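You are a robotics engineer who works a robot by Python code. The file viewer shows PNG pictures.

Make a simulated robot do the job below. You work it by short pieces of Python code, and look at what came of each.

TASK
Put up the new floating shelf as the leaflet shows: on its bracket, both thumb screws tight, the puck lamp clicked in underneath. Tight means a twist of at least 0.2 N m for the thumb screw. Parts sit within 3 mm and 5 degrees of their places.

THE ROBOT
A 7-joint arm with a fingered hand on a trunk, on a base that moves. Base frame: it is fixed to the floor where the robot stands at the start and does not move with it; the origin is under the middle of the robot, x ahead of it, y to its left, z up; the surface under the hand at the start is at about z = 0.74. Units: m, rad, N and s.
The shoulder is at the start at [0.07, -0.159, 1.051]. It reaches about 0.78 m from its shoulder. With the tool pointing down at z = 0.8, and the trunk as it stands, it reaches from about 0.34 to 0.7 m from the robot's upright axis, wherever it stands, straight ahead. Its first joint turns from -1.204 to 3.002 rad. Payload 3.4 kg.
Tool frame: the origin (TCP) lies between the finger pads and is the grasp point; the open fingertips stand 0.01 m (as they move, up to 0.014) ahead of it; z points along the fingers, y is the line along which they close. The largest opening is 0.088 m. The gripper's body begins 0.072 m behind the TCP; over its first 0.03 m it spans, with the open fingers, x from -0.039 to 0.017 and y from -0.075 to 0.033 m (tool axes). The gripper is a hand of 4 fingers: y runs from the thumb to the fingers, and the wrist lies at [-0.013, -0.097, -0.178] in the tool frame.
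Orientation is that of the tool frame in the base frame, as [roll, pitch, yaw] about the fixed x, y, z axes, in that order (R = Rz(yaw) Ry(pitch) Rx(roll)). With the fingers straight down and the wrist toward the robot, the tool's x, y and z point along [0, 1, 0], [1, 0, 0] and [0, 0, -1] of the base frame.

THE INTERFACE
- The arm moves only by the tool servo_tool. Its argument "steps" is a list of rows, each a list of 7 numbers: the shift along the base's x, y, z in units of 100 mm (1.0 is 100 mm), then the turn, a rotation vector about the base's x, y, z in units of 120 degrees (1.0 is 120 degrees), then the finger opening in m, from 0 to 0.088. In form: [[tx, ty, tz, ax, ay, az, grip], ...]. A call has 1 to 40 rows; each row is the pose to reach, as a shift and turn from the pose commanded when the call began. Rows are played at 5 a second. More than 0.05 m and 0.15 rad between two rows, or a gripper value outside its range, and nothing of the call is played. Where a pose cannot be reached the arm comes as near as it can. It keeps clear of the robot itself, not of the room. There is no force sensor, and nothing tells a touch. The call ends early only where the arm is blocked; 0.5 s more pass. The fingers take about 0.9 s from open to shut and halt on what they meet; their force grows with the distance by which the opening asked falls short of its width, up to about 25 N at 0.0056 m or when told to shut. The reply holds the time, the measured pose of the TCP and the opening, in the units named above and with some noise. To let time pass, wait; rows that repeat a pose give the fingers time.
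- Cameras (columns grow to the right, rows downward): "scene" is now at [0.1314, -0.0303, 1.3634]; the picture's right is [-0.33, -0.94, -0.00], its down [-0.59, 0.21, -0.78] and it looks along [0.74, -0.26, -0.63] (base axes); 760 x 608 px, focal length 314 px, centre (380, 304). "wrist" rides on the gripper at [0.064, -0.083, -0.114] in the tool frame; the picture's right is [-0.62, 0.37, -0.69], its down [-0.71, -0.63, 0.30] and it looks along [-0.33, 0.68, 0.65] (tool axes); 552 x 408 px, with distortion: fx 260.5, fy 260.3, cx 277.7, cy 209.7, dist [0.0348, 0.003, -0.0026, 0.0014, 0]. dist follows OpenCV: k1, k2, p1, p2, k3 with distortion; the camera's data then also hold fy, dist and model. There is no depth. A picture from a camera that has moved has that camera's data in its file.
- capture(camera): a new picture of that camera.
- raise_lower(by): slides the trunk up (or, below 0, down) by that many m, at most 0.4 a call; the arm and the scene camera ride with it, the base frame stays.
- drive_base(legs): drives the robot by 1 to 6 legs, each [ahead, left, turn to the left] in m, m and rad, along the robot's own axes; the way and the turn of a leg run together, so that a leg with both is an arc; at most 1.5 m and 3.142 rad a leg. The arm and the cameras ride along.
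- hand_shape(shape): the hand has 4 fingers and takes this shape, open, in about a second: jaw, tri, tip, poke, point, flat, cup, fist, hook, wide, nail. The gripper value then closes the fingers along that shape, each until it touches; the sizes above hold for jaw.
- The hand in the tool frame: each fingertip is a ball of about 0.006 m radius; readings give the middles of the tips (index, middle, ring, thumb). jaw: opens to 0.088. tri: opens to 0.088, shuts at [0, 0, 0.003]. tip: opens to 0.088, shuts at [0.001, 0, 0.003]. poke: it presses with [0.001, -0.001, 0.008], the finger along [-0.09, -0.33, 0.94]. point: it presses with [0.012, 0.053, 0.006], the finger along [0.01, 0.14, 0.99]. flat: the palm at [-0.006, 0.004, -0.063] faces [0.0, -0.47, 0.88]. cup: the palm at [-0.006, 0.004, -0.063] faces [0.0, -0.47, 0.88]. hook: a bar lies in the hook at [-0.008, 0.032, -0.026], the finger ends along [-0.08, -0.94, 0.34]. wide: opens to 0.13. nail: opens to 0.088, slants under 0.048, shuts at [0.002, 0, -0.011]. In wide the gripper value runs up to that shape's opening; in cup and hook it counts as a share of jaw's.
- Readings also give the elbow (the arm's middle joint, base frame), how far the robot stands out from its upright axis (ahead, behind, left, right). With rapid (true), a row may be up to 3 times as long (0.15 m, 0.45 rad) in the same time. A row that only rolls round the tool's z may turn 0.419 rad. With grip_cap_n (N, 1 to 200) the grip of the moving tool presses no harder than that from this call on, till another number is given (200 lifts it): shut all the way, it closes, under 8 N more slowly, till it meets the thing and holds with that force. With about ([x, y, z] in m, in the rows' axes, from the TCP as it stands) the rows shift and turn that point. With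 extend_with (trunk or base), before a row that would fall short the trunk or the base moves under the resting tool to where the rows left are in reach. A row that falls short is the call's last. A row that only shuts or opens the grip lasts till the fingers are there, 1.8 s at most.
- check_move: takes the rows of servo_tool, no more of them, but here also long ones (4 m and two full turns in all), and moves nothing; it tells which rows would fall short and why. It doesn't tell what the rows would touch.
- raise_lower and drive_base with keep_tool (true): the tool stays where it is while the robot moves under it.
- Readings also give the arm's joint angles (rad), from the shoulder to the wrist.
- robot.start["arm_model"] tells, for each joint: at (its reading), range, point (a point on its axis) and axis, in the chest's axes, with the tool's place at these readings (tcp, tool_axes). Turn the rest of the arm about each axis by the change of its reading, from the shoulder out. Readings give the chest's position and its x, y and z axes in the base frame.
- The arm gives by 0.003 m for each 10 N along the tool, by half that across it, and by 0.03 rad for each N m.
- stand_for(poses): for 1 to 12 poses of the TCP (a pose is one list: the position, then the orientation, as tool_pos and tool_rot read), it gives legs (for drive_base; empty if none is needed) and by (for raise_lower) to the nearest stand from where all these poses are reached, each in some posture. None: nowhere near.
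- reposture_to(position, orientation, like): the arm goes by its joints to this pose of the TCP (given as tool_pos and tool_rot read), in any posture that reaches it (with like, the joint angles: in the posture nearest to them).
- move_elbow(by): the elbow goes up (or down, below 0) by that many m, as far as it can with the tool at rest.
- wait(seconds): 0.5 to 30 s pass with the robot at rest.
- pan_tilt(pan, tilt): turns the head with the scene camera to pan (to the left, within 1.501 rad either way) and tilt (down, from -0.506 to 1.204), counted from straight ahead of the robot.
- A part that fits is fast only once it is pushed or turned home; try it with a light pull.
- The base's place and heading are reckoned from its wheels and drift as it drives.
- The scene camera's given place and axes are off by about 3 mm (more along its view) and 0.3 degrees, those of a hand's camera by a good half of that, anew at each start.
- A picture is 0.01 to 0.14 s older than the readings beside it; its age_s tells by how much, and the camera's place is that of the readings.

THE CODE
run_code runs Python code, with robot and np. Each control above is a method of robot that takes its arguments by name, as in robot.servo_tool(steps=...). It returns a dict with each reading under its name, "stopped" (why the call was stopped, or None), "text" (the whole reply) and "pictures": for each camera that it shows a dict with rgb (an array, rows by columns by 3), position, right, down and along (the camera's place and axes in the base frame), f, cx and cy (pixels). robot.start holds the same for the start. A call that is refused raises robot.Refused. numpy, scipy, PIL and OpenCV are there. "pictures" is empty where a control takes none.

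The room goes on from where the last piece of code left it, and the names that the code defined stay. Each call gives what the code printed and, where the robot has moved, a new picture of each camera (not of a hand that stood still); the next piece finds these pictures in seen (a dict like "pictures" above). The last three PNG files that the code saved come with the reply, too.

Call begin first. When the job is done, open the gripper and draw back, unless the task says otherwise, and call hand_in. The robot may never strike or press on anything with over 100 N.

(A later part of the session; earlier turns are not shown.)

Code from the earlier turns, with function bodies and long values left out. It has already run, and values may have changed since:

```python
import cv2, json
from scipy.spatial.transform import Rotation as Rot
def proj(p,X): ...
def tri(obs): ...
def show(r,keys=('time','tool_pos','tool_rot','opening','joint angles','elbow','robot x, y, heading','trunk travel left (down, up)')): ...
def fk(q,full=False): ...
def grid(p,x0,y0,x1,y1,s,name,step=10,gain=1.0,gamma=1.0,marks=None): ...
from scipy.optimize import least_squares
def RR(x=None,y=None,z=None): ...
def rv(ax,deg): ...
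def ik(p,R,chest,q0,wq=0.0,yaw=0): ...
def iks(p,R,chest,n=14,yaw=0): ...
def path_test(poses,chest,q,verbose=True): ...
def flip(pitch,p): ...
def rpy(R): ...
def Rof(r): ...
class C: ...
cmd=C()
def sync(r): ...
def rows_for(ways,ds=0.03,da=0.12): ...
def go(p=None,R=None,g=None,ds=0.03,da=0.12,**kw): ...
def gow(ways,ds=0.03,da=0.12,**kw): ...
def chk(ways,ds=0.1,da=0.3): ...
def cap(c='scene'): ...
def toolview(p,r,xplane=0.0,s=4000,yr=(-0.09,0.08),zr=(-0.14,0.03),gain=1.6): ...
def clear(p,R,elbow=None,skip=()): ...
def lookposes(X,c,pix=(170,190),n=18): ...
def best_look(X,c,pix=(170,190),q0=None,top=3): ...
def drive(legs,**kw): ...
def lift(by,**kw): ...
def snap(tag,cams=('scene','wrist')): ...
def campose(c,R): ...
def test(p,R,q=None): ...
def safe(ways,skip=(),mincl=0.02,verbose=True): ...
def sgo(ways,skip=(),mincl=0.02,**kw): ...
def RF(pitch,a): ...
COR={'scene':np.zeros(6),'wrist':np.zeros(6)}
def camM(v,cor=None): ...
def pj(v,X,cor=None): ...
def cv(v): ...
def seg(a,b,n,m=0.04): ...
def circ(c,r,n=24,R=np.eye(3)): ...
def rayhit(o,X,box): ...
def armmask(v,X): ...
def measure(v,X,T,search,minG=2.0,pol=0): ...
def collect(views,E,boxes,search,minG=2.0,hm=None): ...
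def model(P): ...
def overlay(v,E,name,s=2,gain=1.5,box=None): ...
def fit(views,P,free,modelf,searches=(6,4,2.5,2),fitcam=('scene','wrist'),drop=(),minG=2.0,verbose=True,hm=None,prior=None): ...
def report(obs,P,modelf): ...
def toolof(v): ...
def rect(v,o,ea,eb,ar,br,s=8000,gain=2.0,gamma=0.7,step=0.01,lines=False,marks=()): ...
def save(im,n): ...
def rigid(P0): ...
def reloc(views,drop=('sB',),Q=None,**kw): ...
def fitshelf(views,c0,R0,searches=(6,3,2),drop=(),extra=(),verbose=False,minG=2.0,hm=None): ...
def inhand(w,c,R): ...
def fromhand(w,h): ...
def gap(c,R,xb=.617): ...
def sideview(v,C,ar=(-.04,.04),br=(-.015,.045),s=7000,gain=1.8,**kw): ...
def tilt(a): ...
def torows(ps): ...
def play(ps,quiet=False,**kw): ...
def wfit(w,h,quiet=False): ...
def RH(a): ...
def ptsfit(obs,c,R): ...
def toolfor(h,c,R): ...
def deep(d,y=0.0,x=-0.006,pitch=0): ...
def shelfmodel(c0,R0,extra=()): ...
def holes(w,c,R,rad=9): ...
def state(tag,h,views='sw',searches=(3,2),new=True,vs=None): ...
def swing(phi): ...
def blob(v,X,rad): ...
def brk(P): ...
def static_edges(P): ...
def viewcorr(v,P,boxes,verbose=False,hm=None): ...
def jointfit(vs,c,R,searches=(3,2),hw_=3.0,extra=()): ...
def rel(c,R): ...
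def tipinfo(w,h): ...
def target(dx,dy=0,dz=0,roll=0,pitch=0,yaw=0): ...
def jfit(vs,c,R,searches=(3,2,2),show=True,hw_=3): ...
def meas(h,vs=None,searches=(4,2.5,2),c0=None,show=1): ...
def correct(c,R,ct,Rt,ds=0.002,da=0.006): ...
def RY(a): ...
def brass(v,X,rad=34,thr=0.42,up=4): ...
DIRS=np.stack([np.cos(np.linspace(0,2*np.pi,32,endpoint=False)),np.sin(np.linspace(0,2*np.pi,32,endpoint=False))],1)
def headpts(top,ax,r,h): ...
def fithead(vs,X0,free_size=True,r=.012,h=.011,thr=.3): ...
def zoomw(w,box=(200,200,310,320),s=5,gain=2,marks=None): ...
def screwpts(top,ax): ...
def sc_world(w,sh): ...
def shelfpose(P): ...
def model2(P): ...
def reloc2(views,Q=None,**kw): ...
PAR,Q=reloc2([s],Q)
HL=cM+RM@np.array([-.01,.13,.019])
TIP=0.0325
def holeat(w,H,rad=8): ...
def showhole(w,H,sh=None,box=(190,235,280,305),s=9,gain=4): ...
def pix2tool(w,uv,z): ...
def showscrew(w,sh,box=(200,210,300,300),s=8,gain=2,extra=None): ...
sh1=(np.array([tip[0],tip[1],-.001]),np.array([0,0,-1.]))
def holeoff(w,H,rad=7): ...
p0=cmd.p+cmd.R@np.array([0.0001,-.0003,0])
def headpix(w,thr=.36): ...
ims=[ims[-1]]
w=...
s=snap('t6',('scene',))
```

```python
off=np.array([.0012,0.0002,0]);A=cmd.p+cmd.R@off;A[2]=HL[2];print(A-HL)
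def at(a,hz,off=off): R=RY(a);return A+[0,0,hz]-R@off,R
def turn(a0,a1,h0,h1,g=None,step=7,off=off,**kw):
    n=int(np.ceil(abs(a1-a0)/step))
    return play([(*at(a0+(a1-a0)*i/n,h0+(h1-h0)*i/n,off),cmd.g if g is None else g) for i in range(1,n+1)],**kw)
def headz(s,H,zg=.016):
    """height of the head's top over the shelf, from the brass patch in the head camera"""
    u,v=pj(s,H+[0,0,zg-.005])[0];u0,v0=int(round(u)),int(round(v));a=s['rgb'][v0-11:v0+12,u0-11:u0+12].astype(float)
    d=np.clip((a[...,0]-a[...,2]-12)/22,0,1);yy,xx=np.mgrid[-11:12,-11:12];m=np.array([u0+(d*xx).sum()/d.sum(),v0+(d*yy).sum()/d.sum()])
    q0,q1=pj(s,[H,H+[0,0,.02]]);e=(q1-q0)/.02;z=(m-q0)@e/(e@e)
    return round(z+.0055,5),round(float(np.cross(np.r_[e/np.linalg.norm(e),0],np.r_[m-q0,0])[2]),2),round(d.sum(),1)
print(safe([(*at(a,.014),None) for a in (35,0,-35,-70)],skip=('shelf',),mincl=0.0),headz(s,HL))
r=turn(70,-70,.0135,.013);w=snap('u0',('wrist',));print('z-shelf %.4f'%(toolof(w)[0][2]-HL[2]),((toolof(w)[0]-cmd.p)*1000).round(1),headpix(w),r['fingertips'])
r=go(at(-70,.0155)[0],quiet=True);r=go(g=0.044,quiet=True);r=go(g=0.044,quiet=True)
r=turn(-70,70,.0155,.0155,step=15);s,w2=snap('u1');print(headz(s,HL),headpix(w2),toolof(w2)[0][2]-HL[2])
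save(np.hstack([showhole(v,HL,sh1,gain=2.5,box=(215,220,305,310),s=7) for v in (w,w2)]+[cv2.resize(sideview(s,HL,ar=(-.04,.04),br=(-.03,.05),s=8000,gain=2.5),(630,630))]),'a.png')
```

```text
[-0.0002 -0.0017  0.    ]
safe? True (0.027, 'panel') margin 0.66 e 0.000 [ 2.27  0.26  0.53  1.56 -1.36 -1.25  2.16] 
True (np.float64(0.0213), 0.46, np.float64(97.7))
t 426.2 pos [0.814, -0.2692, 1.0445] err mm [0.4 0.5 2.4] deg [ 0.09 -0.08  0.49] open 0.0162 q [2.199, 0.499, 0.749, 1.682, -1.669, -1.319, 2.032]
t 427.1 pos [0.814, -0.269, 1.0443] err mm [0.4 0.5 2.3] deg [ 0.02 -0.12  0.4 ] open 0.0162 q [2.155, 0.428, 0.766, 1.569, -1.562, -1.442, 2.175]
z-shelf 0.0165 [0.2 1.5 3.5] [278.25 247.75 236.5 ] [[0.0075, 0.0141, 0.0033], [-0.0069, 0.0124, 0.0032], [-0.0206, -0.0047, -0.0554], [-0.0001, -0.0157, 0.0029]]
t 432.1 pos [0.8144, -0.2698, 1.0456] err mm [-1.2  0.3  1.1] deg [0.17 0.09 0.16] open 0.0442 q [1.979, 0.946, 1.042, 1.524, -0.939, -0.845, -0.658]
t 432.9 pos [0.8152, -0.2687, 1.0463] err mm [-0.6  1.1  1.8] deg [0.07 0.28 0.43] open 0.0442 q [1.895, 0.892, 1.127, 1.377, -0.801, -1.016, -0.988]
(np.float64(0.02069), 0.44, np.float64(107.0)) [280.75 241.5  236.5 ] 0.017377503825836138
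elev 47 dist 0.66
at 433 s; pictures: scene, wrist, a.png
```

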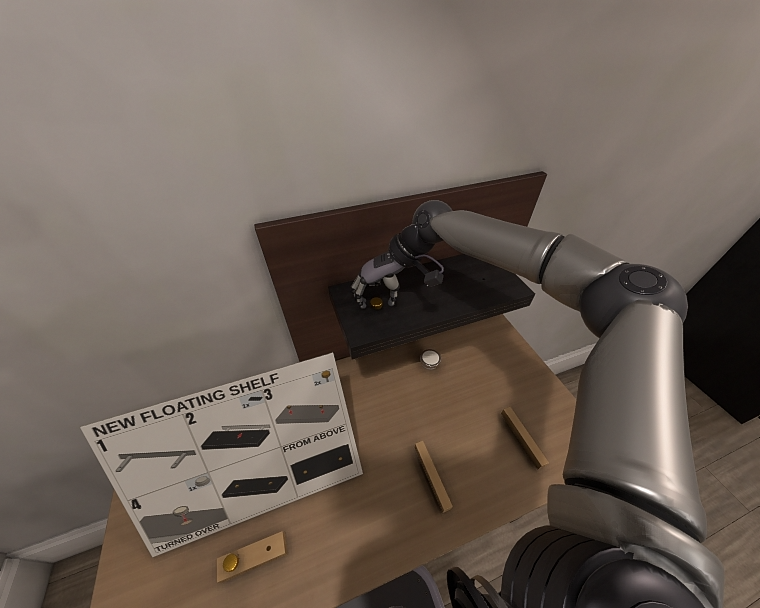

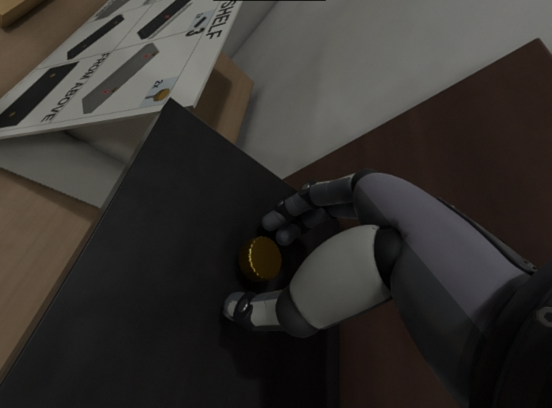

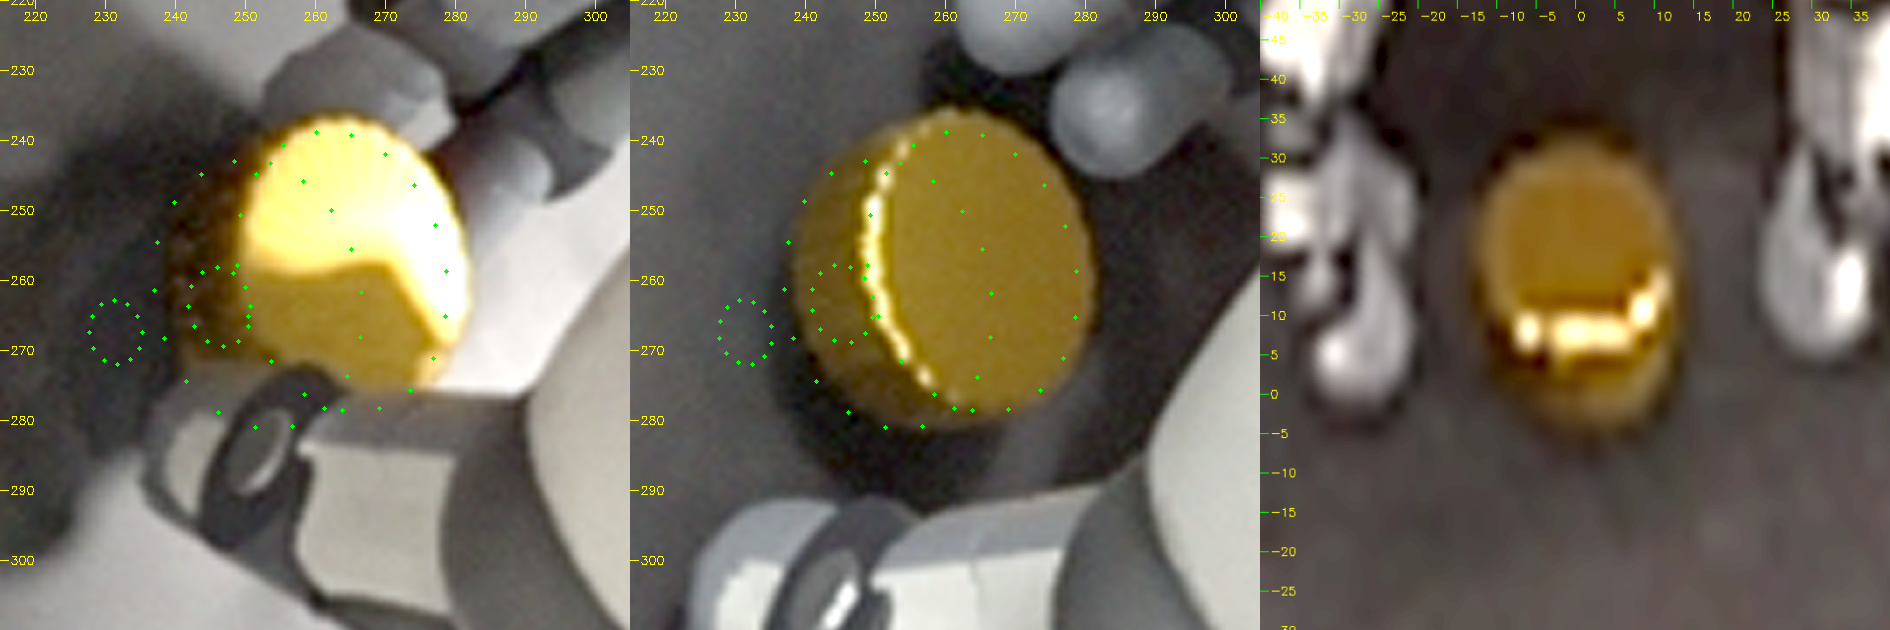

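```python
def headtool(w,hz):
    """head's top centre in tool axes, from its outline, with the top assumed at tool z = hz"""
    p,Rt=toolof(w);hull=brass(w,p+Rt@np.array([0,0,hz+.005]),thr=.40);sp=(hull@DIRS.T).max(0)
    use=DIRS[:,0]>-.3     # the dark flank on the left is unreliable
    f=lambda x:((pj(w,headpts(p+Rt@np.array([x[0],x[1],hz]),-Rt[:,2],.012,.011))@DIRS.T).max(0)-sp-x[2])[use]
    so=least_squares(f,np.zeros(3),loss='soft_l1',x_scale=[1e-3,1e-3,1]);return so.x[:2]
LOG=[]
def stroke(ztop,a0=85,a1=-75,press=.0015,cap_=10,back=True,drop=.0005):
    hz=max(ztop-.002,.0095)
    go(*at(a0,hz),g=0.034,ds=0.003,da=0.25,quiet=True);go(g=0.0,grip_cap_n=cap_,quiet=True);r=go(g=0.0,quiet=True)
    r=turn(a0,a1,hz-press,hz-press-drop,step=8,quiet=True);r=go(quiet=True);w=snap('u',('wrist',));p,Rt=toolof(w)
    e=((p-cmd.p)*1000).round(1);er=np.degrees(Rot.from_matrix(Rt@cmd.R.T).as_rotvec()).round(2);tips=r['fingertips'];op=r['opening']
    go(at(a1,hz)[0],quiet=True);go(g=0.03,quiet=True);go(g=0.042,quiet=True);go(g=0.042,quiet=True)
    turn(a1,a0,hz,hz,step=16,quiet=True);s,w2=snap('u');z=headz(s,H_,ztop);p2,R2=toolof(w2)
    print('t',r['time'],'end err',e,er,'open',op,'tips x',[t[0] for t in tips],'| top',z,'tool z %.4f'%(p2[2]-H_[2]),'head in tool',(headtool(w2,p2[2]-H_[2]-z[0]+.001)*1000).round(1))
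    LOG.append((w,w2,s));return z[0]
H_=HL;off=np.array([0.0005,0.0003,0]);A=HL+[0,-.0013,0];at.__defaults__=(off,);turn.__defaults__=(None,7,off)
print(headtool(w2,-.002),safe([(*at(a,.017),None) for a in (85,35,0,-35,-75)],skip=('shelf',),mincl=0.0))
zt=.0197
for i in range(4): zt=stroke(zt)-.001
```

```text
safe? True (0.027, 'panel') margin 0.62 e 0.000 [ 2.27  0.22  0.51  1.51 -1.27 -1.28  2.18] 
[0.0012 0.0016] True
t 441.7 end err [0.5 2.  2.4] [ 0.09  0.02 -0.03] open 0.0182 tips x [0.0078, -0.0069, -0.021, 0.0005] | top (np.float64(0.02093), 0.55, np.float64(102.6)) tool z 0.0195 head in tool [1.  0.6]
t 457.7 end err [-0.4  1.3  2.5] [0.3  0.08 0.1 ] open 0.0185 tips x [0.0067, -0.0079, -0.0207, -0.0002] | top (np.float64(0.02088), 0.49, np.float64(102.5)) tool z 0.0194 head in tool [1.3 0.3]
t 473.4 end err [-1.   1.8  1.7] [ 0.33 -0.11  0.04] open 0.0176 tips x [0.0078, -0.0078, -0.021, -0.0001] | top (np.float64(0.0201), 0.57, np.float64(100.8)) tool z 0.0194 head in tool [0.4 0.2]
t 489.9 end err [0.7 0.7 2.8] [-0.03 -0.1  -0.08] open 0.0166 tips x [0.0079, -0.008, -0.0222, 0.0012] | top (np.float64(0.01916), 0.51, np.float64(104.3)) tool z 0.0186 head in tool [-0.3  0.8]
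at 497 s; pictures: scene, wrist
```

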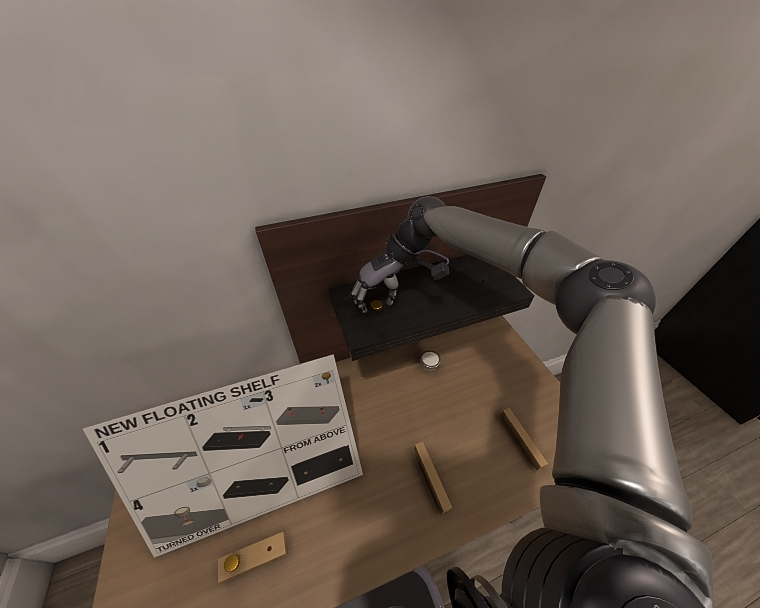

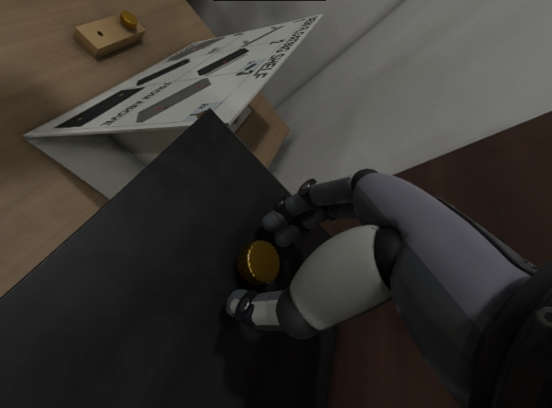

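```python
for i in range(5): zt=stroke(zt,drop=.0008)-.001
```

```text
t 506.0 end err [-0.3  1.6  2.3] [ 0.19  0.02 -0.19] open 0.0181 tips x [0.0067, -0.0079, -0.0216, -0.001] | top (np.float64(0.01852), 0.3, np.float64(107.4)) tool z 0.0167 head in tool [0.5 0.4]
t 522.0 end err [0.5 2.6 2.4] [-0.07 -0.17 -0.11] open 0.0185 tips x [0.007, -0.0084, -0.0213, 0.0004] | top (np.float64(0.01876), 0.4, np.float64(98.5)) tool z 0.0164 head in tool [0.7 0.3]
t 537.7 end err [0.3 1.1 1.1] [0.05 0.03 0.07] open 0.0172 tips x [0.0083, -0.0071, -0.0207, -0.0001] | top (np.float64(0.0188), 0.48, np.float64(98.7)) tool z 0.0170 head in tool [ 1.1 -0.3]
t 553.5 end err [-0.1  2.2  1.6] [ 0.01 -0.24  0.14] open 0.0183 tips x [0.007, -0.0075, -0.0205, 0.0009] | top (np.float64(0.01836), 0.52, np.float64(98.4)) tool z 0.0166 head in tool [0.9 0.1]
t 569.6 end err [2.3 2.2 2.1] [-0.21 -0.2   0.2 ] open 0.019 tips x [0.0079, -0.0079, -0.0204, -0.0006] | top (np.float64(0.01822), 0.4, np.float64(97.7)) tool z 0.0164 head in tool [ 1.4 -0.3]
at 577 s; pictures: scene, wrist
```

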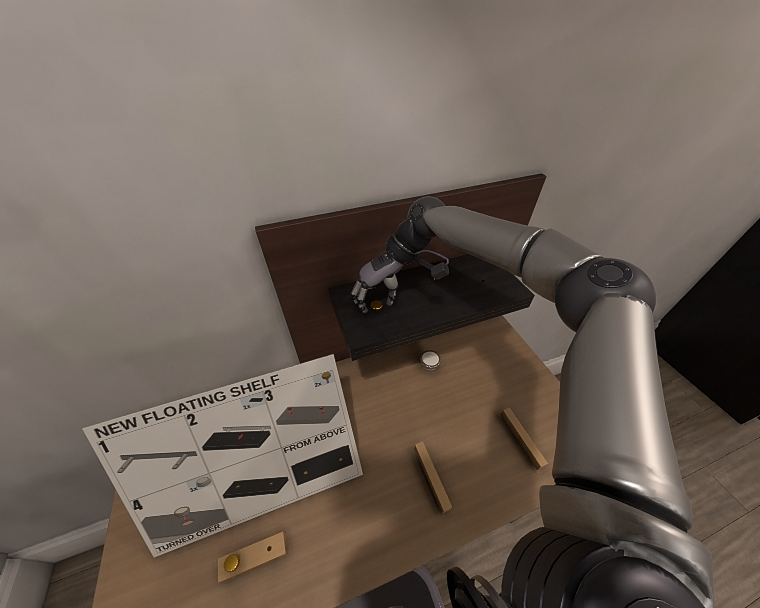

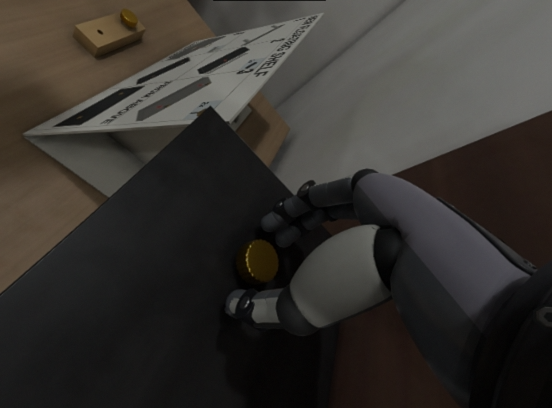

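```python
def shelfcorr(v,keys=('sT0','sT1','sT2','sT3'),sig=(.0015,.002),verbose=False):
    E,B=model2(PAR);c,R=shelfpose(PAR);G=lambda X:X@R.T+c
    E={'sT0':G(seg([-.09,.21,.019],[-.09,-.21,.019],120,.01)),'sT1':G(seg([-.09,-.21,.019],[.09,-.21,.019],50,.02)),'sT3':G(seg([.09,.21,.019],[-.09,.21,.019],50,.02)),'sT2':G(seg([.09,-.21,.019],[.09,.21,.019],120,.01))}
    E={k:E[k] for k in keys};x=np.zeros(6);cam=v['cam'];base=COR[cam].copy();sg=np.array([sig[0]]*3+[sig[1]]*3)
    for sr in (5,3,2):
        COR[cam]=base+x
        try: obs=collect([v],E,B[1:],sr,1.5)
        finally: COR[cam]=base
        X=np.vstack([E[o[1]][o[2]] for o in obs]);m=np.vstack([o[3] for o in obs]);n=np.vstack([o[4] for o in obs])
        so=least_squares(lambda x:np.r_[((pj(v,X,{cam:base+x})-m)*n).sum(1),1.0*x/sg],x,loss='cauchy',f_scale=.5,x_scale=1e-3);x=so.x
    u=dict(v);Rv_=v['_R'];u['position']=np.array(v['position'])+Rv_@x[:3];R2=Rv_@Rot.from_rotvec(x[3:]).as_matrix();u['_R']=R2;u['right'],u['down'],u['along']=R2.T
    if verbose: print([(o[1],len(o[2])) for o in obs],(Rv_@x[:3]*1000).round(1),np.degrees(Rv_@x[3:]).round(2),'med %.2f'%np.median(abs(so.fun)))
    return u
def headh(w,H,zg=.016,verbose=False):
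    u=shelfcorr(w,verbose=verbose);hull=brass(u,H+[0,0,zg-.005],thr=.40);sp=(hull@DIRS.T).max(0);use=DIRS[:,0]>-.3
    o,_=camM(u);d=H-o;side=np.cross(d,[0,0,1]);side/=np.linalg.norm(side)
    so=least_squares(lambda x:((pj(u,headpts(H+[0,0,x[0]]+side*x[1],np.array([0,0,1.]),.012,.011))@DIRS.T).max(0)-sp)[use],[zg,0],loss='soft_l1',x_scale=1e-3)
    return so.x
for w_,w2_,s_ in LOG: print((headh(w2_,HL,verbose=True)*1000).round(2))
```

```text
[('sT0', 40), ('sT2', 11), ('sT3', 23)] [-0.1 -0.  -0.5] [0.14 0.08 0.18] med 0.09
[20.14 -0.66]
[('sT0', 40), ('sT2', 12), ('sT3', 23)] [ 1.1  1.7 -0.2] [0.1  0.04 0.1 ] med 0.08
[20.04 -0.58]
[('sT0', 40), ('sT2', 12), ('sT3', 23)] [-0.1 -0.1 -0.3] [0.04 0.01 0.13] med 0.09
[19.57 -0.61]
[('sT0', 40), ('sT2', 12), ('sT3', 23)] [ 0.8  0.4 -0.9] [-0.07 -0.12  0.14] med 0.10
[19.19 -1.1 ]
[('sT0', 40), ('sT2', 12), ('sT3', 23)] [0.2 0.1 0.1] [ 0.   -0.01  0.06] med 0.09
[18.52 -0.88]
[('sT0', 40), ('sT2', 12), ('sT3', 23)] [0.1 0.3 0.2] [0.03 0.01 0.07] med 0.10
[18.26 -0.68]
[('sT0', 40), ('sT2', 11), ('sT3', 22)] [0.4 0.3 0.1] [ 0.01 -0.01  0.05] med 0.07
[17.55 -0.66]
[('sT0', 39), ('sT2', 11), ('sT3', 22)] [ 0.9  0.4 -0.2] [0.05 0.01 0.09] med 0.08
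[17.33 -0.54]
[('sT0', 39), ('sT2', 11), ('sT3', 23)] [1.1 1.  0.1] [ 0.01 -0.    0.03] med 0.08
[17.11 -0.58]
at 577 s; pictures: none, as the robot has not moved
```

```python
def stroke(ztop,a0=85,a1=-75,press=.0005,cap_=10,drop=.0005,hmin=.0095):
    hz=max(ztop-.0025,hmin)
    go(*at(a0,hz),g=0.034,ds=0.003,da=0.25,quiet=True);go(g=0.0,grip_cap_n=cap_,quiet=True);r=go(g=0.0,quiet=True)
    r=turn(a0,a1,hz-press,hz-press-drop,step=8,quiet=True);r=go(quiet=True);w=snap('u',('wrist',));p,Rt=toolof(w)
    e=((p-cmd.p)*1000).round(1);er=np.degrees(Rot.from_matrix(Rt@cmd.R.T).as_rotvec()).round(2);tips=r['fingertips'];op=r['opening']
    go(at(a1,hz)[0],g=0.03,quiet=True);go(g=0.042,quiet=True);go(g=0.042,quiet=True)
    turn(a1,a0,hz,hz,step=16,quiet=True);w2=snap('u',('wrist',));z=headh(w2,H_,ztop);p2,R2=toolof(w2)
    print('t',r['time'],'end err',e,er,'open',op,'tips x',[t[0] for t in tips[:2]+tips[3:]],'| top',(z*1000).round(2),'tool z %.4f'%(p2[2]-H_[2]),'head in tool',(headtool(w2,p2[2]-H_[2]-z[0])*1000).round(1))
    LOG.append((w,w2));return z[0]
zt=.0171
for i in range(10):
    zt=stroke(zt)
    if zt<.0125: break
```

```text
t 585.4 end err [1.9 1.8 2.1] [ 0.01 -0.46  0.43] open 0.0142 tips x [0.0084, -0.0077, -0.002] | top [17.35 -0.65] tool z 0.0150 head in tool [ 1.1 -0.5]
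t 600.7 end err [-3.  -4.5  0.8] [-0.36 -0.29 -0.09] open 0.0072 tips x [0.0084, -0.007, -0.0098] | top [16.95 -0.3 ] tool z 0.0153 head in tool [ 1.4 -0.4]
t 616.2 end err [-2.5 -4.5  0.6] [-0.46 -0.23 -0.36] open 0.0044 tips x [0.0085, -0.0071, -0.0094] | top [17.25 -0.76] tool z 0.0151 head in tool [ 1.3 -0.4]
t 632.3 end err [-2.6 -4.6  0.6] [-0.11 -0.23 -0.24] open 0.0048 tips x [0.0072, -0.0067, -0.0085] | top [17.11 -0.71] tool z 0.0157 head in tool [ 0.9 -0.1]
t 647.9 end err [-2.5 -3.7  1.5] [-0.26 -0.1  -0.04] open 0.006 tips x [0.0071, -0.007, -0.0081] | top [17.07 -0.65] tool z 0.0170 head in tool [0.4 0.8]
t 663.5 end err [-2.6 -3.4  2.1] [-0.21  0.07  0.11] open 0.0047 tips x [0.0086, -0.0073, -0.009] | top [17.07 -0.25] tool z 0.0171 head in tool [0.7 0.1]
t 678.9 end err [-2.5 -5.4  1.2] [-0.21 -0.36 -0.21] open 0.0071 tips x [0.0078, -0.0077, -0.0091] | top [17.23 -0.96] tool z 0.0157 head in tool [ 1.1 -0.6]
t 694.4 end err [-1.4 -5.1  1.9] [-0.4  -0.19 -0.09] open 0.0036 tips x [0.0083, -0.0078, -0.0088] | top [17.19 -0.66] tool z 0.0156 head in tool [ 0.9 -0.4]
t 709.9 end err [-4.1 -4.4  2. ] [-0.26  0.14 -0.12] open 0.0049 tips x [0.0077, -0.0081, -0.009] | top [17.24 -0.77] tool z 0.0160 head in tool [ 0.8 -0. ]
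t 725.8 end err [-3.6 -3.2  3.4] [-0.12 -0.17 -0.  ] open 0.0038 tips x [0.0083, -0.0084, -0.009] | top [17.09 -0.96] tool z 0.0156 head in tool [ 0.8 -0.4]
at 732 s; pictures: scene, wrist
```

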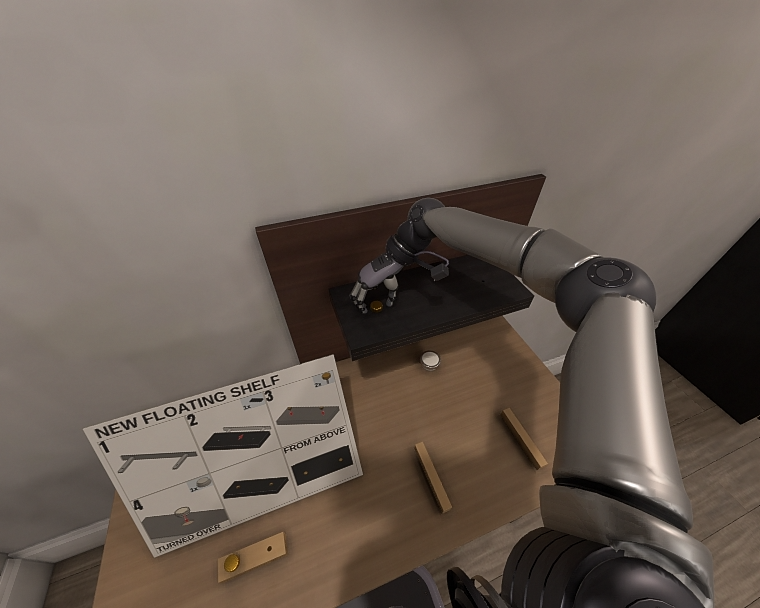

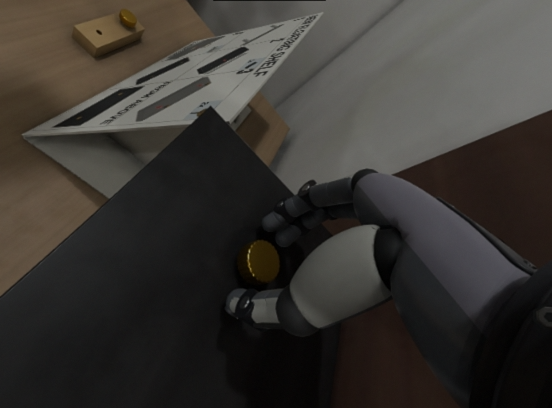

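```python
r=go(*at(85,.06),ds=0.01,quiet=True)
Rl=rv([0,1,0],-55)@RY(0)
pl=campose(HL+[-.15,.03,.035],Rl);print(pl)
ok=safe([(HL+[-.05,0,.09],RY(30),None),(pl+[0,0,.03],Rl,None),(pl,Rl,None)],mincl=0.005)
if ok:
    r=gow([(HL+[-.05,0,.09],RY(30),None),(pl+[0,0,.03],Rl,None),(pl,Rl,None)],ds=0.015);s,w=snap('low')
    save(sideview(w,HL,ar=(-.025,.025),br=(-.012,.028),s=18000,gain=3.5),'a.png')
```

```text
[ 0.8062 -0.3021  1.0669]
safe? False (-0.011, 'shelf') margin 0.00 e 0.655 [ 0.51  1.25  2.57  2.16 -2.86 -0.72  1.08]
at 734 s; pictures: scene, wrist
```

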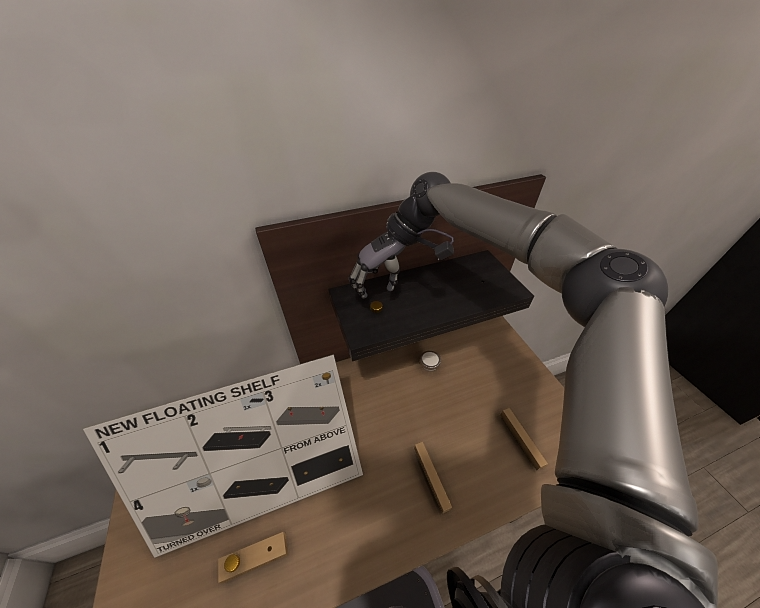

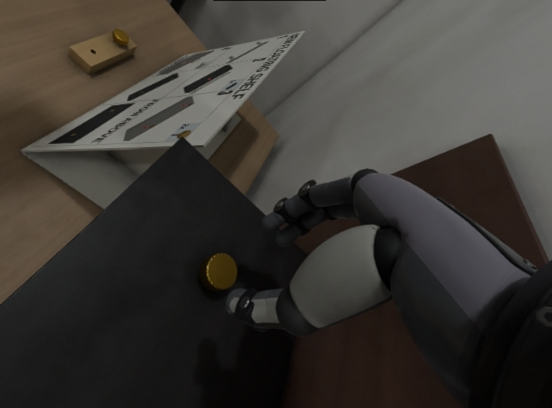

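```python
ways=[(HL+[-.16,0.0,.07],RY(30),None),([.66,-.265,.94],RY(10),None)]
r=sgo(ways,mincl=0.012,ds=0.015);s,w=snap('low')
save(sideview(w,HL,ar=(-.025,.025),br=(-.012,.028),s=18000,gain=3.5),'a.png')
```

```text
safe? False (0.007, 'shelf') margin 0.07 e 0.000 [ 1.64  1.37  1.1   2.4  -2.49 -0.95  1.18] 
Traceback (most recent call last):
  File "code83", line 3, in <module>
    r=sgo(ways,mincl=0.012,ds=0.015);s,w=snap('low')
  File "code15", line 12, in sgo
    if not safe(ways,skip,mincl): raise RuntimeError('unsafe')
                                  ^^^^^^^^^^^^^^^^^^^^^^^^^^^^
RuntimeError: unsafe
at 734 s; pictures: scene, wrist
```

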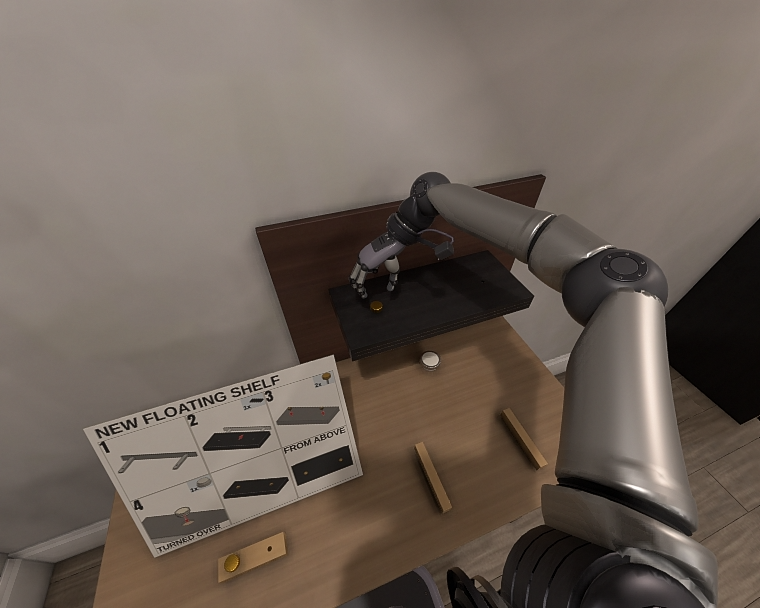

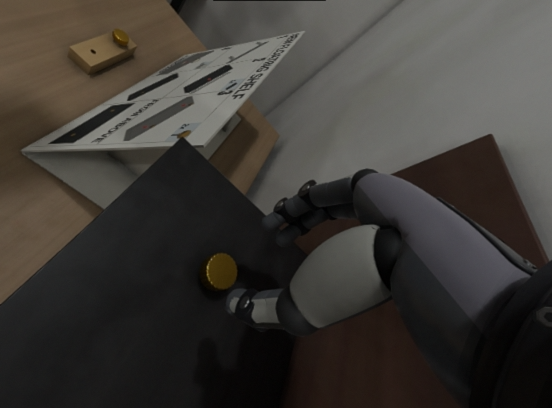

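```python
ways=[(HL+[-.05,0.0,.08],RY(50),None),(HL+[-.17,0.0,.08],RY(25),None),([.645,-.275,.945],RY(15),None)]
r=sgo(ways,mincl=0.012,ds=0.015);s,w=snap('low')
save(sideview(w,HL,ar=(-.025,.025),br=(-.012,.028),s=18000,gain=3.5),'a.png')
```

```text
safe? True (0.02, 'shelf') margin 0.02 e 0.001 [ 1.66  1.48  1.08  2.44 -2.43 -0.88  1.01] 
t 740.2 pos [0.6446, -0.2746, 0.9452] err mm [-0.4  0.4  0.2] deg [ 0.32 -0.07  0.08] open 0.0397 q [2.262, 1.395, 0.457, 2.447, -2.452, -0.817, 1.117]
elev 7 dist 0.27
at 741 s; pictures: scene, wrist, a.png
```

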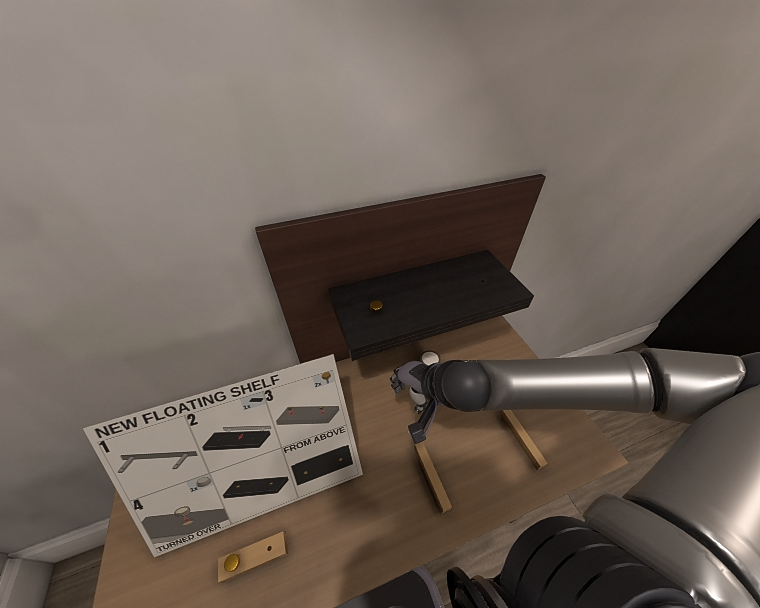

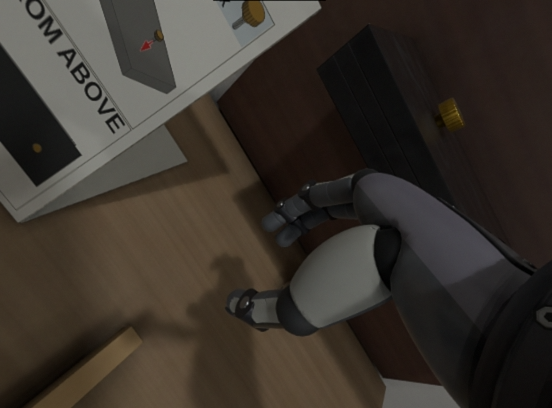

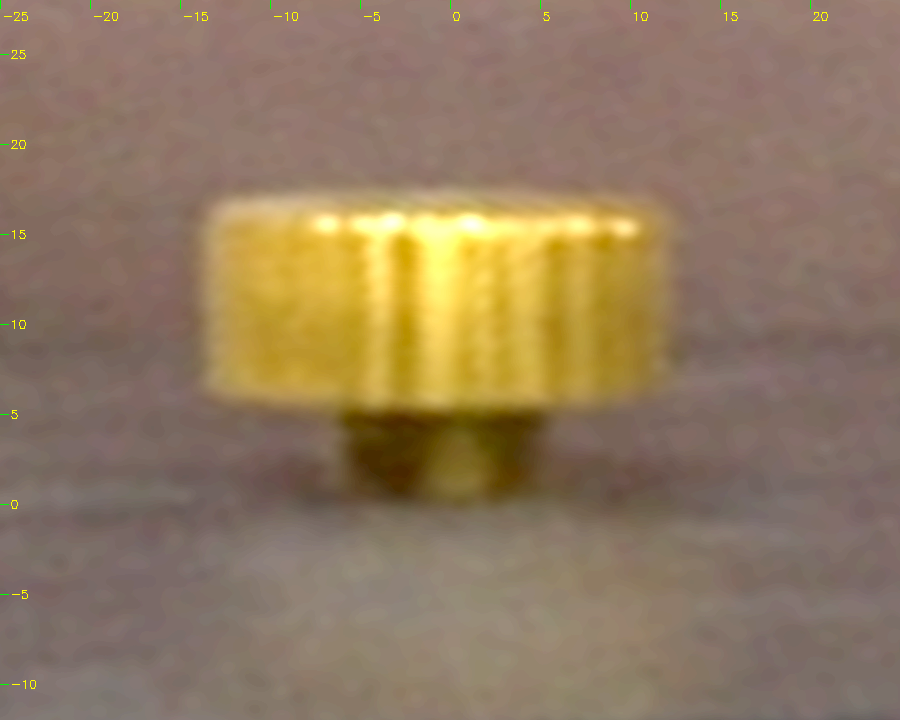

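```python
r=sgo([(HL+[-.17,0.0,.08],RY(25),None),(HL+[-.0,0.0,.06],RY(40),None)],mincl=0.005,ds=0.015)
def centre_on(a,hz=.0142,ztop=.0168,n=3):
    global A
    for i in range(n):
        go(*at(a,hz),g=0.04,ds=0.004,quiet=True);w=snap('c',('wrist',));u=shelfcorr(w);p2,R2=toolof(u);ht=headtool(u,p2[2]-H_[2]-ztop)
        print('tool z %.4f'%(p2[2]-H_[2]),'head in tool',(ht*1000).round(1));d=ht-np.array([0,.0006])
        if np.linalg.norm(d)<.0007: break
        A=A+cmd.R@np.r_[d,0]*0.9;A[2]=H_[2]
    return w
off=np.array([0.0,0.0006,0]);at.__defaults__=(off,);turn.__defaults__=(None,7,off)
w=centre_on(40);TW=[]
def rec(a):
    w=snap('tw',('wrist',));p,Rt=toolof(w);r=w['r'];TW.append((a,w))
    print('a',a,'err',((p-cmd.p)*1000).round(1),'yaw err %.2f / %.2f'%(np.degrees(Rot.from_matrix(Rt@cmd.R.T).as_rotvec())[2],np.degrees(Rot.from_matrix(Rof(r)@cmd.R.T).as_rotvec())[2]),'open',r['opening'],[(np.array(r['fingertips'][i])*1000).round(1).tolist() for i in(0,1,3)])
    return r
rec(40);go(g=0.03,quiet=True);go(g=0.0,grip_cap_n=200,quiet=True);go(g=0.0,quiet=True);rec(40)
for a in range(36,7,-4):
    go(*at(a,.0142),quiet=True);r=rec(a)
    if r['fingertips'][3][0]<-.0055: break
save(np.vstack([np.hstack([showhole(v,HL-[0,0,1],(np.array([0,0,.3]),np.array([0,0,-1.])),gain=2.5,box=(225,215,305,305),s=5) for a_,v in (TW+TW[-1:]*8)[k:k+4]]) for k in (1,5)]),'a.png')
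```

```text
safe? True (0.02, 'shelf') margin 0.03 e 0.001 [ 1.97  1.    1.21  1.63 -1.28 -0.89 -0.14] 
t 746.0 pos [0.8147, -0.2676, 1.0904] err mm [-0.2 -0.   1.4] deg [ 0.05 -0.15  0.06] open 0.0397 q [2.196, 0.935, 0.894, 1.648, -1.108, -0.764, -0.192]
tool z 0.0151 head in tool [ 2.1 -1.3]
tool z 0.0157 head in tool [-0.9  2.2]
tool z 0.0159 head in tool [-0.3  0.7]
a 40 err [-0.8  1.8  1.8] yaw err -0.03 / -0.05 open 0.0405 [[7.3, 26.2, 3.5], [-6.9, 26.6, 2.7], [0.5, -27.0, 3.2]]
a 40 err [-1.2  2.   1.6] yaw err 0.01 / -0.05 open 0.0167 [[6.5, 14.2, 2.6], [-8.4, 16.0, 2.3], [0.4, -14.0, 2.0]]
a 36 err [-0.8  1.4  1.5] yaw err 0.43 / 0.28 open 0.016 [[6.5, 14.2, 2.6], [-7.1, 15.7, 3.0], [-0.6, -14.3, 1.3]]
a 32 err [-0.7  3.2  2.2] yaw err 0.60 / 0.61 open 0.0157 [[7.1, 12.9, 3.1], [-7.1, 15.7, 3.0], [-0.6, -14.3, 1.3]]
a 28 err [-1.   2.9  2.2] yaw err 0.38 / 0.37 open 0.0153 [[7.1, 12.9, 3.1], [-7.1, 15.7, 3.0], [-1.4, -14.2, 2.4]]
a 24 err [-2.   2.9  0.6] yaw err 0.65 / 0.59 open 0.0156 [[7.1, 12.9, 3.1], [-8.4, 16.8, 3.1], [-0.5, -12.7, 2.0]]
a 20 err [0.5 3.6 1.9] yaw err 0.68 / 0.69 open 0.0155 [[7.1, 12.9, 3.1], [-8.4, 16.8, 3.1], [-0.5, -12.7, 2.0]]
a 16 err [-0.3  3.6  2.1] yaw err 0.51 / 0.51 open 0.0155 [[7.1, 12.9, 3.1], [-8.4, 16.1, 3.2], [0.4, -13.9, 1.8]]
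a 12 err [-0.2  4.3  1.3] yaw err 0.77 / 0.67 open 0.0155 [[7.1, 12.9, 3.1], [-8.4, 16.1, 3.2], [-1.3, -13.9, 1.9]]
a 8 err [-0.3  3.8  2.6] yaw err 0.90 / 0.95 open 0.015 [[7.1, 12.9, 3.1], [-8.4, 16.1, 3.2], [-2.8, -13.6, 1.4]]
at 767 s; pictures: scene, wrist, a.png
```

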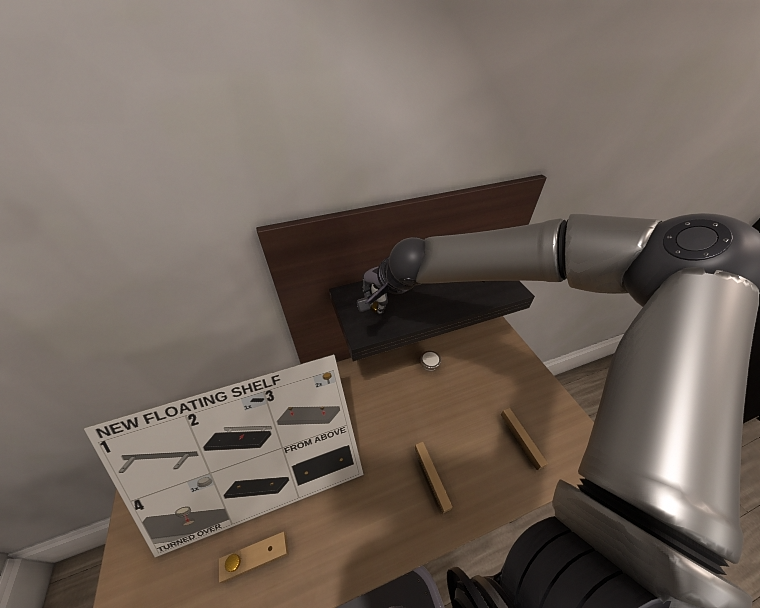

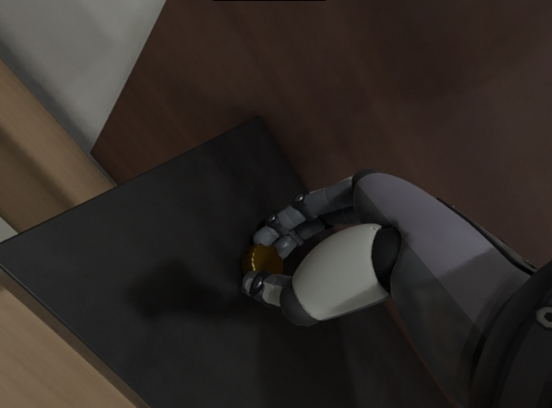

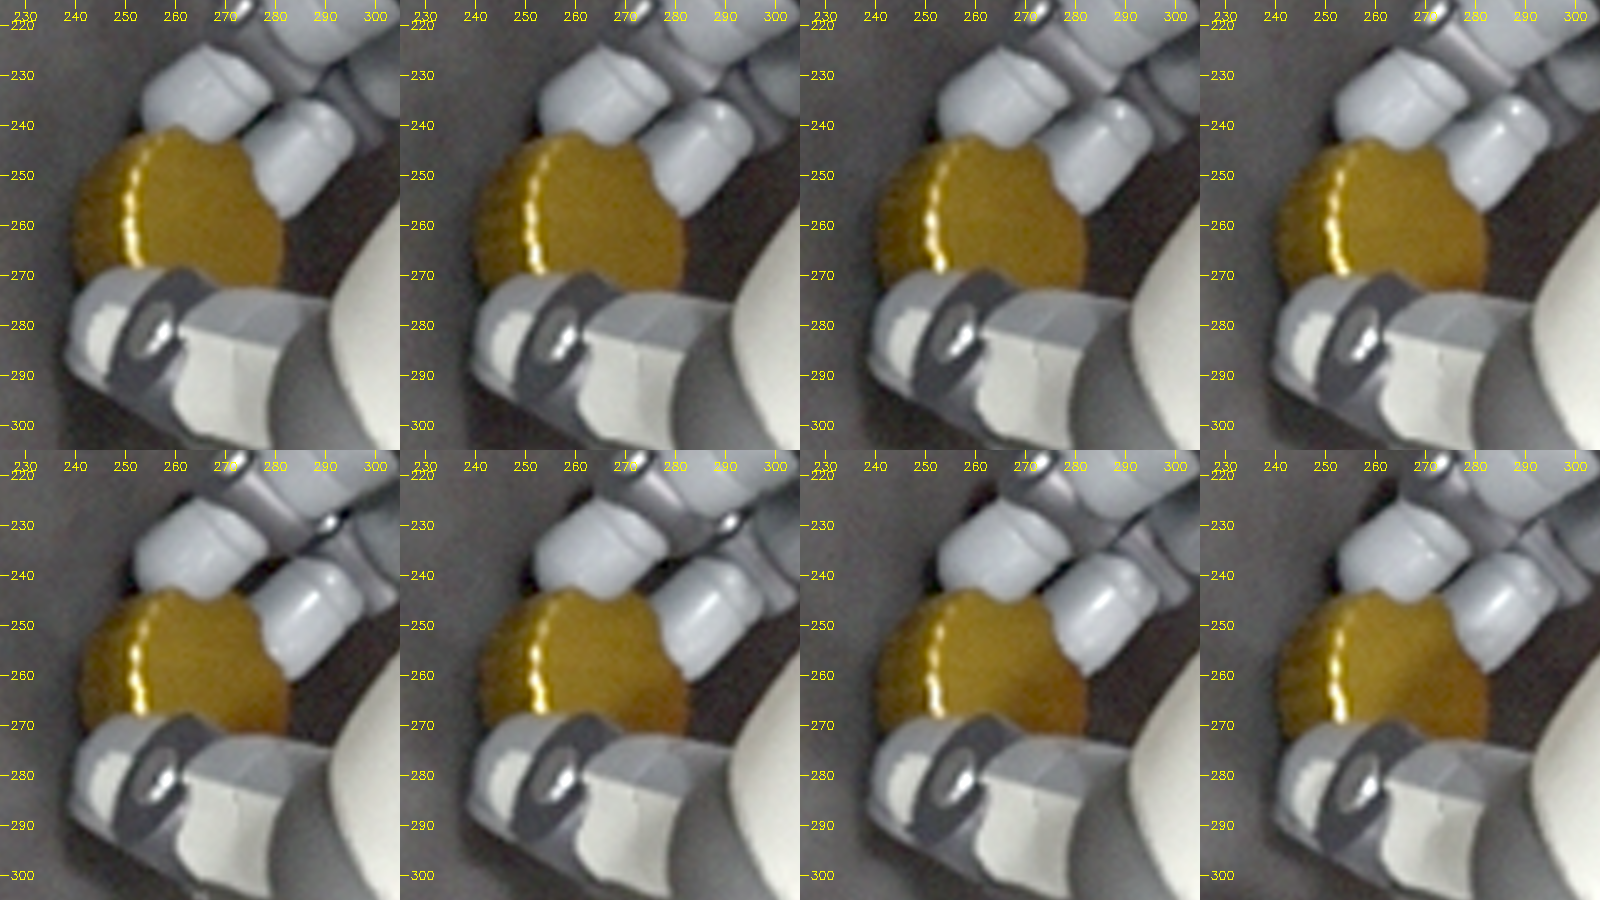

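```python
for a in range(4,-45,-4):
    go(*at(a,.0142),quiet=True);r=rec(a)
    if r['fingertips'][3][0]<-.0055: break
aend=a
go(g=0.03,quiet=True);go(g=0.042,quiet=True);go(g=0.042,quiet=True);print('released');rec(aend)
TW1=TW;TW=[]
turn(aend,40,.0142,.0142,step=10,quiet=True);print('baseline')
for a in range(36,aend-1,-4):
    go(*at(a,.0142),quiet=True);r=rec(a)
```

```text
a 4 err [5.2 3.8 4.4] yaw err 0.71 / 0.65 open 0.0074 [[9.2, 9.6, 3.4], [-10.0, 9.0, 2.0], [9.2, 5.6, -5.0]]
a 0 err [6.2 2.  3.8] yaw err 0.26 / 0.18 open 0.005 [[12.1, 10.1, 3.8], [-8.9, 8.9, 1.7], [9.0, 6.7, -3.4]]
a -4 err [6.7 0.  5.1] yaw err 0.22 / 0.17 open 0.0023 [[8.2, 10.4, 4.2], [-8.0, 7.7, 3.1], [6.0, 6.7, -4.0]]
a -8 err [ 7.2 -0.2  4.5] yaw err 0.30 / 0.28 open 0.0016 [[8.2, 9.7, 5.1], [-8.0, 7.7, 3.1], [6.3, 6.5, -2.9]]
a -12 err [6.7 0.2 4.3] yaw err 0.09 / 0.09 open 0.0017 [[8.2, 9.7, 5.1], [-8.2, 9.2, 2.9], [6.3, 6.5, -2.9]]
a -16 err [6.4 0.  4.4] yaw err 0.28 / 0.25 open 0.0017 [[8.2, 9.7, 5.1], [-7.5, 9.2, 3.5], [6.3, 6.5, -2.9]]
a -20 err [7.6 0.4 5.1] yaw err 0.26 / 0.19 open 0.0016 [[8.2, 9.7, 5.1], [-7.4, 8.7, 4.1], [6.3, 6.5, -2.9]]
a -24 err [ 6.3 -0.6  5.4] yaw err 0.20 / 0.17 open 0.0015 [[8.2, 9.7, 5.1], [-7.4, 8.7, 4.1], [6.3, 6.5, -2.9]]
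a -28 err [ 6.7 -1.1  4.8] yaw err 0.37 / 0.22 open 0.0012 [[10.2, 9.5, 4.7], [-9.6, 7.6, 3.2], [6.3, 6.5, -2.9]]
a -32 err [ 5.7 -1.   4.6] yaw err 0.02 / 0.04 open 0.0011 [[10.2, 9.5, 4.7], [-9.6, 7.6, 3.2], [6.3, 6.5, -2.9]]
a -36 err [ 6.7 -1.8  5.2] yaw err 0.31 / 0.26 open 0.0011 [[10.2, 9.5, 4.7], [-9.6, 7.6, 3.2], [6.3, 6.5, -2.9]]
a -40 err [ 4.3 -2.2  3.7] yaw err 0.28 / 0.36 open 0.0006 [[10.2, 9.5, 4.7], [-8.9, 7.0, 2.8], [6.3, 6.5, -2.9]]
a -44 err [ 6.3 -4.1  3.9] yaw err 0.37 / 0.35 open 0.0009 [[10.2, 9.5, 4.7], [-8.9, 7.0, 2.8], [6.3, 6.5, -2.9]]
released
a -44 err [-0.6  1.7  0.9] yaw err 0.22 / 0.24 open 0.0398 [[7.4, 27.1, 3.4], [-6.9, 26.8, 3.2], [-0.3, -27.1, 3.3]]
baseline
a 36 err [0.5 0.4 2.1] yaw err 0.24 / 0.17 open 0.04 [[7.4, 27.1, 3.4], [-6.9, 26.8, 3.2], [0.3, -28.3, 3.0]]
a 32 err [-0.5  0.2  1.7] yaw err 0.19 / 0.21 open 0.04 [[7.4, 27.1, 3.4], [-6.9, 26.8, 3.2], [0.3, -28.3, 3.0]]
a 28 err [-1.4 -0.3  1.2] yaw err 0.01 / -0.09 open 0.04 [[7.4, 27.1, 3.4], [-6.9, 26.8, 3.2], [0.3, -28.3, 3.0]]
a 24 err [0.4 0.3 1.2] yaw err 0.10 / -0.04 open 0.04 [[7.4, 27.1, 3.4], [-6.9, 26.8, 3.2], [0.3, -28.3, 3.0]]
a 20 err [1.8 0.4 2.8] yaw err 0.05 / 0.01 open 0.04 [[7.4, 27.1, 3.4], [-6.9, 26.8, 3.2], [0.3, -28.3, 3.0]]
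a 16 err [1.4 0.6 2.3] yaw err 0.15 / -0.00 open 0.04 [[7.4, 27.1, 3.4], [-6.9, 26.8, 3.2], [0.3, -28.3, 3.0]]
a 12 err [-0.4 -0.2  1.5] yaw err 0.05 / 0.04 open 0.04 [[7.4, 27.1, 3.4], [-6.9, 26.8, 3.2], [0.3, -28.3, 3.0]]
a 8 err [0.3 0.  2.2] yaw err 0.17 / 0.32 open 0.04 [[7.4, 27.1, 3.4], [-6.9, 26.8, 3.2], [0.3, -28.3, 3.0]]
a 4 err [-1.3 -0.5  1.7] yaw err 0.32 / 0.25 open 0.04 [[7.4, 27.1, 3.4], [-6.9, 26.8, 3.2], [0.3, -28.3, 3.0]]
a 0 err [ 0.7 -0.2  2.5] yaw err -0.02 / 0.07 open 0.04 [[7.4, 27.1, 3.4], [-6.9, 26.8, 3.2], [0.3, -28.3, 3.0]]
a -4 err [0.7 0.4 2.3] yaw err 0.03 / 0.00 open 0.04 [[7.4, 27.1, 3.4], [-6.9, 26.8, 3.2], [0.3, -28.3, 3.0]]
a -8 err [1.2 0.2 1.4] yaw err 0.05 / 0.05 open 0.04 [[7.4, 27.1, 3.4], [-6.9, 26.8, 3.2], [0.3, -28.3, 3.0]]
a -12 err [-0.3 -0.7  1.7] yaw err -0.09 / -0.02 open 0.04 [[7.4, 27.1, 3.4], [-6.9, 26.8, 3.2], [0.3, -28.3, 3.0]]
a -16 err [1.2 1.1 1.9] yaw err 0.01 / 0.03 open 0.04 [[7.4, 27.1, 3.4], [-6.9, 26.8, 3.2], [0.3, -28.3, 3.0]]
a -20 err [ 0.5 -0.6  1.3] yaw err 0.06 / 0.02 open 0.04 [[7.4, 27.1, 3.4], [-6.9, 26.8, 3.2], [0.3, -28.3, 3.0]]
a -24 err [-0.8 -0.5  2.1] yaw err 0.07 / 0.00 open 0.04 [[7.4, 27.1, 3.4], [-6.9, 26.8, 3.2], [0.3, -28.3, 3.0]]
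a -28 err [-0.8  0.8  1.6] yaw err 0.11 / -0.01 open 0.04 [[7.4, 27.1, 3.4], [-6.9, 26.8, 3.2], [0.3, -28.3, 3.0]]
a -32 err [-0.5 -1.   1.1] yaw err -0.04 / 0.04 open 0.04 [[7.4, 27.1, 3.4], [-6.9, 26.8, 3.2], [0.3, -28.3, 3.0]]
a -36 err [-1.1  0.1  1.5] yaw err -0.02 / 0.09 open 0.04 [[7.4, 27.1, 3.4], [-6.9, 26.8, 3.2], [0.3, -28.3, 3.0]]
a -40 err [-0.  -1.3  2.3] yaw err 0.16 / 0.13 open 0.04 [[7.4, 27.1, 3.4], [-6.9, 26.8, 3.2], [0.3, -28.3, 3.0]]
a -44 err [-0.6 -0.5  2.3] yaw err 0.12 / 0.07 open 0.04 [[7.4, 27.1, 3.4], [-6.9, 26.8, 3.2], [0.3, -28.3, 3.0]]
at 816 s; pictures: scene, wrist
```

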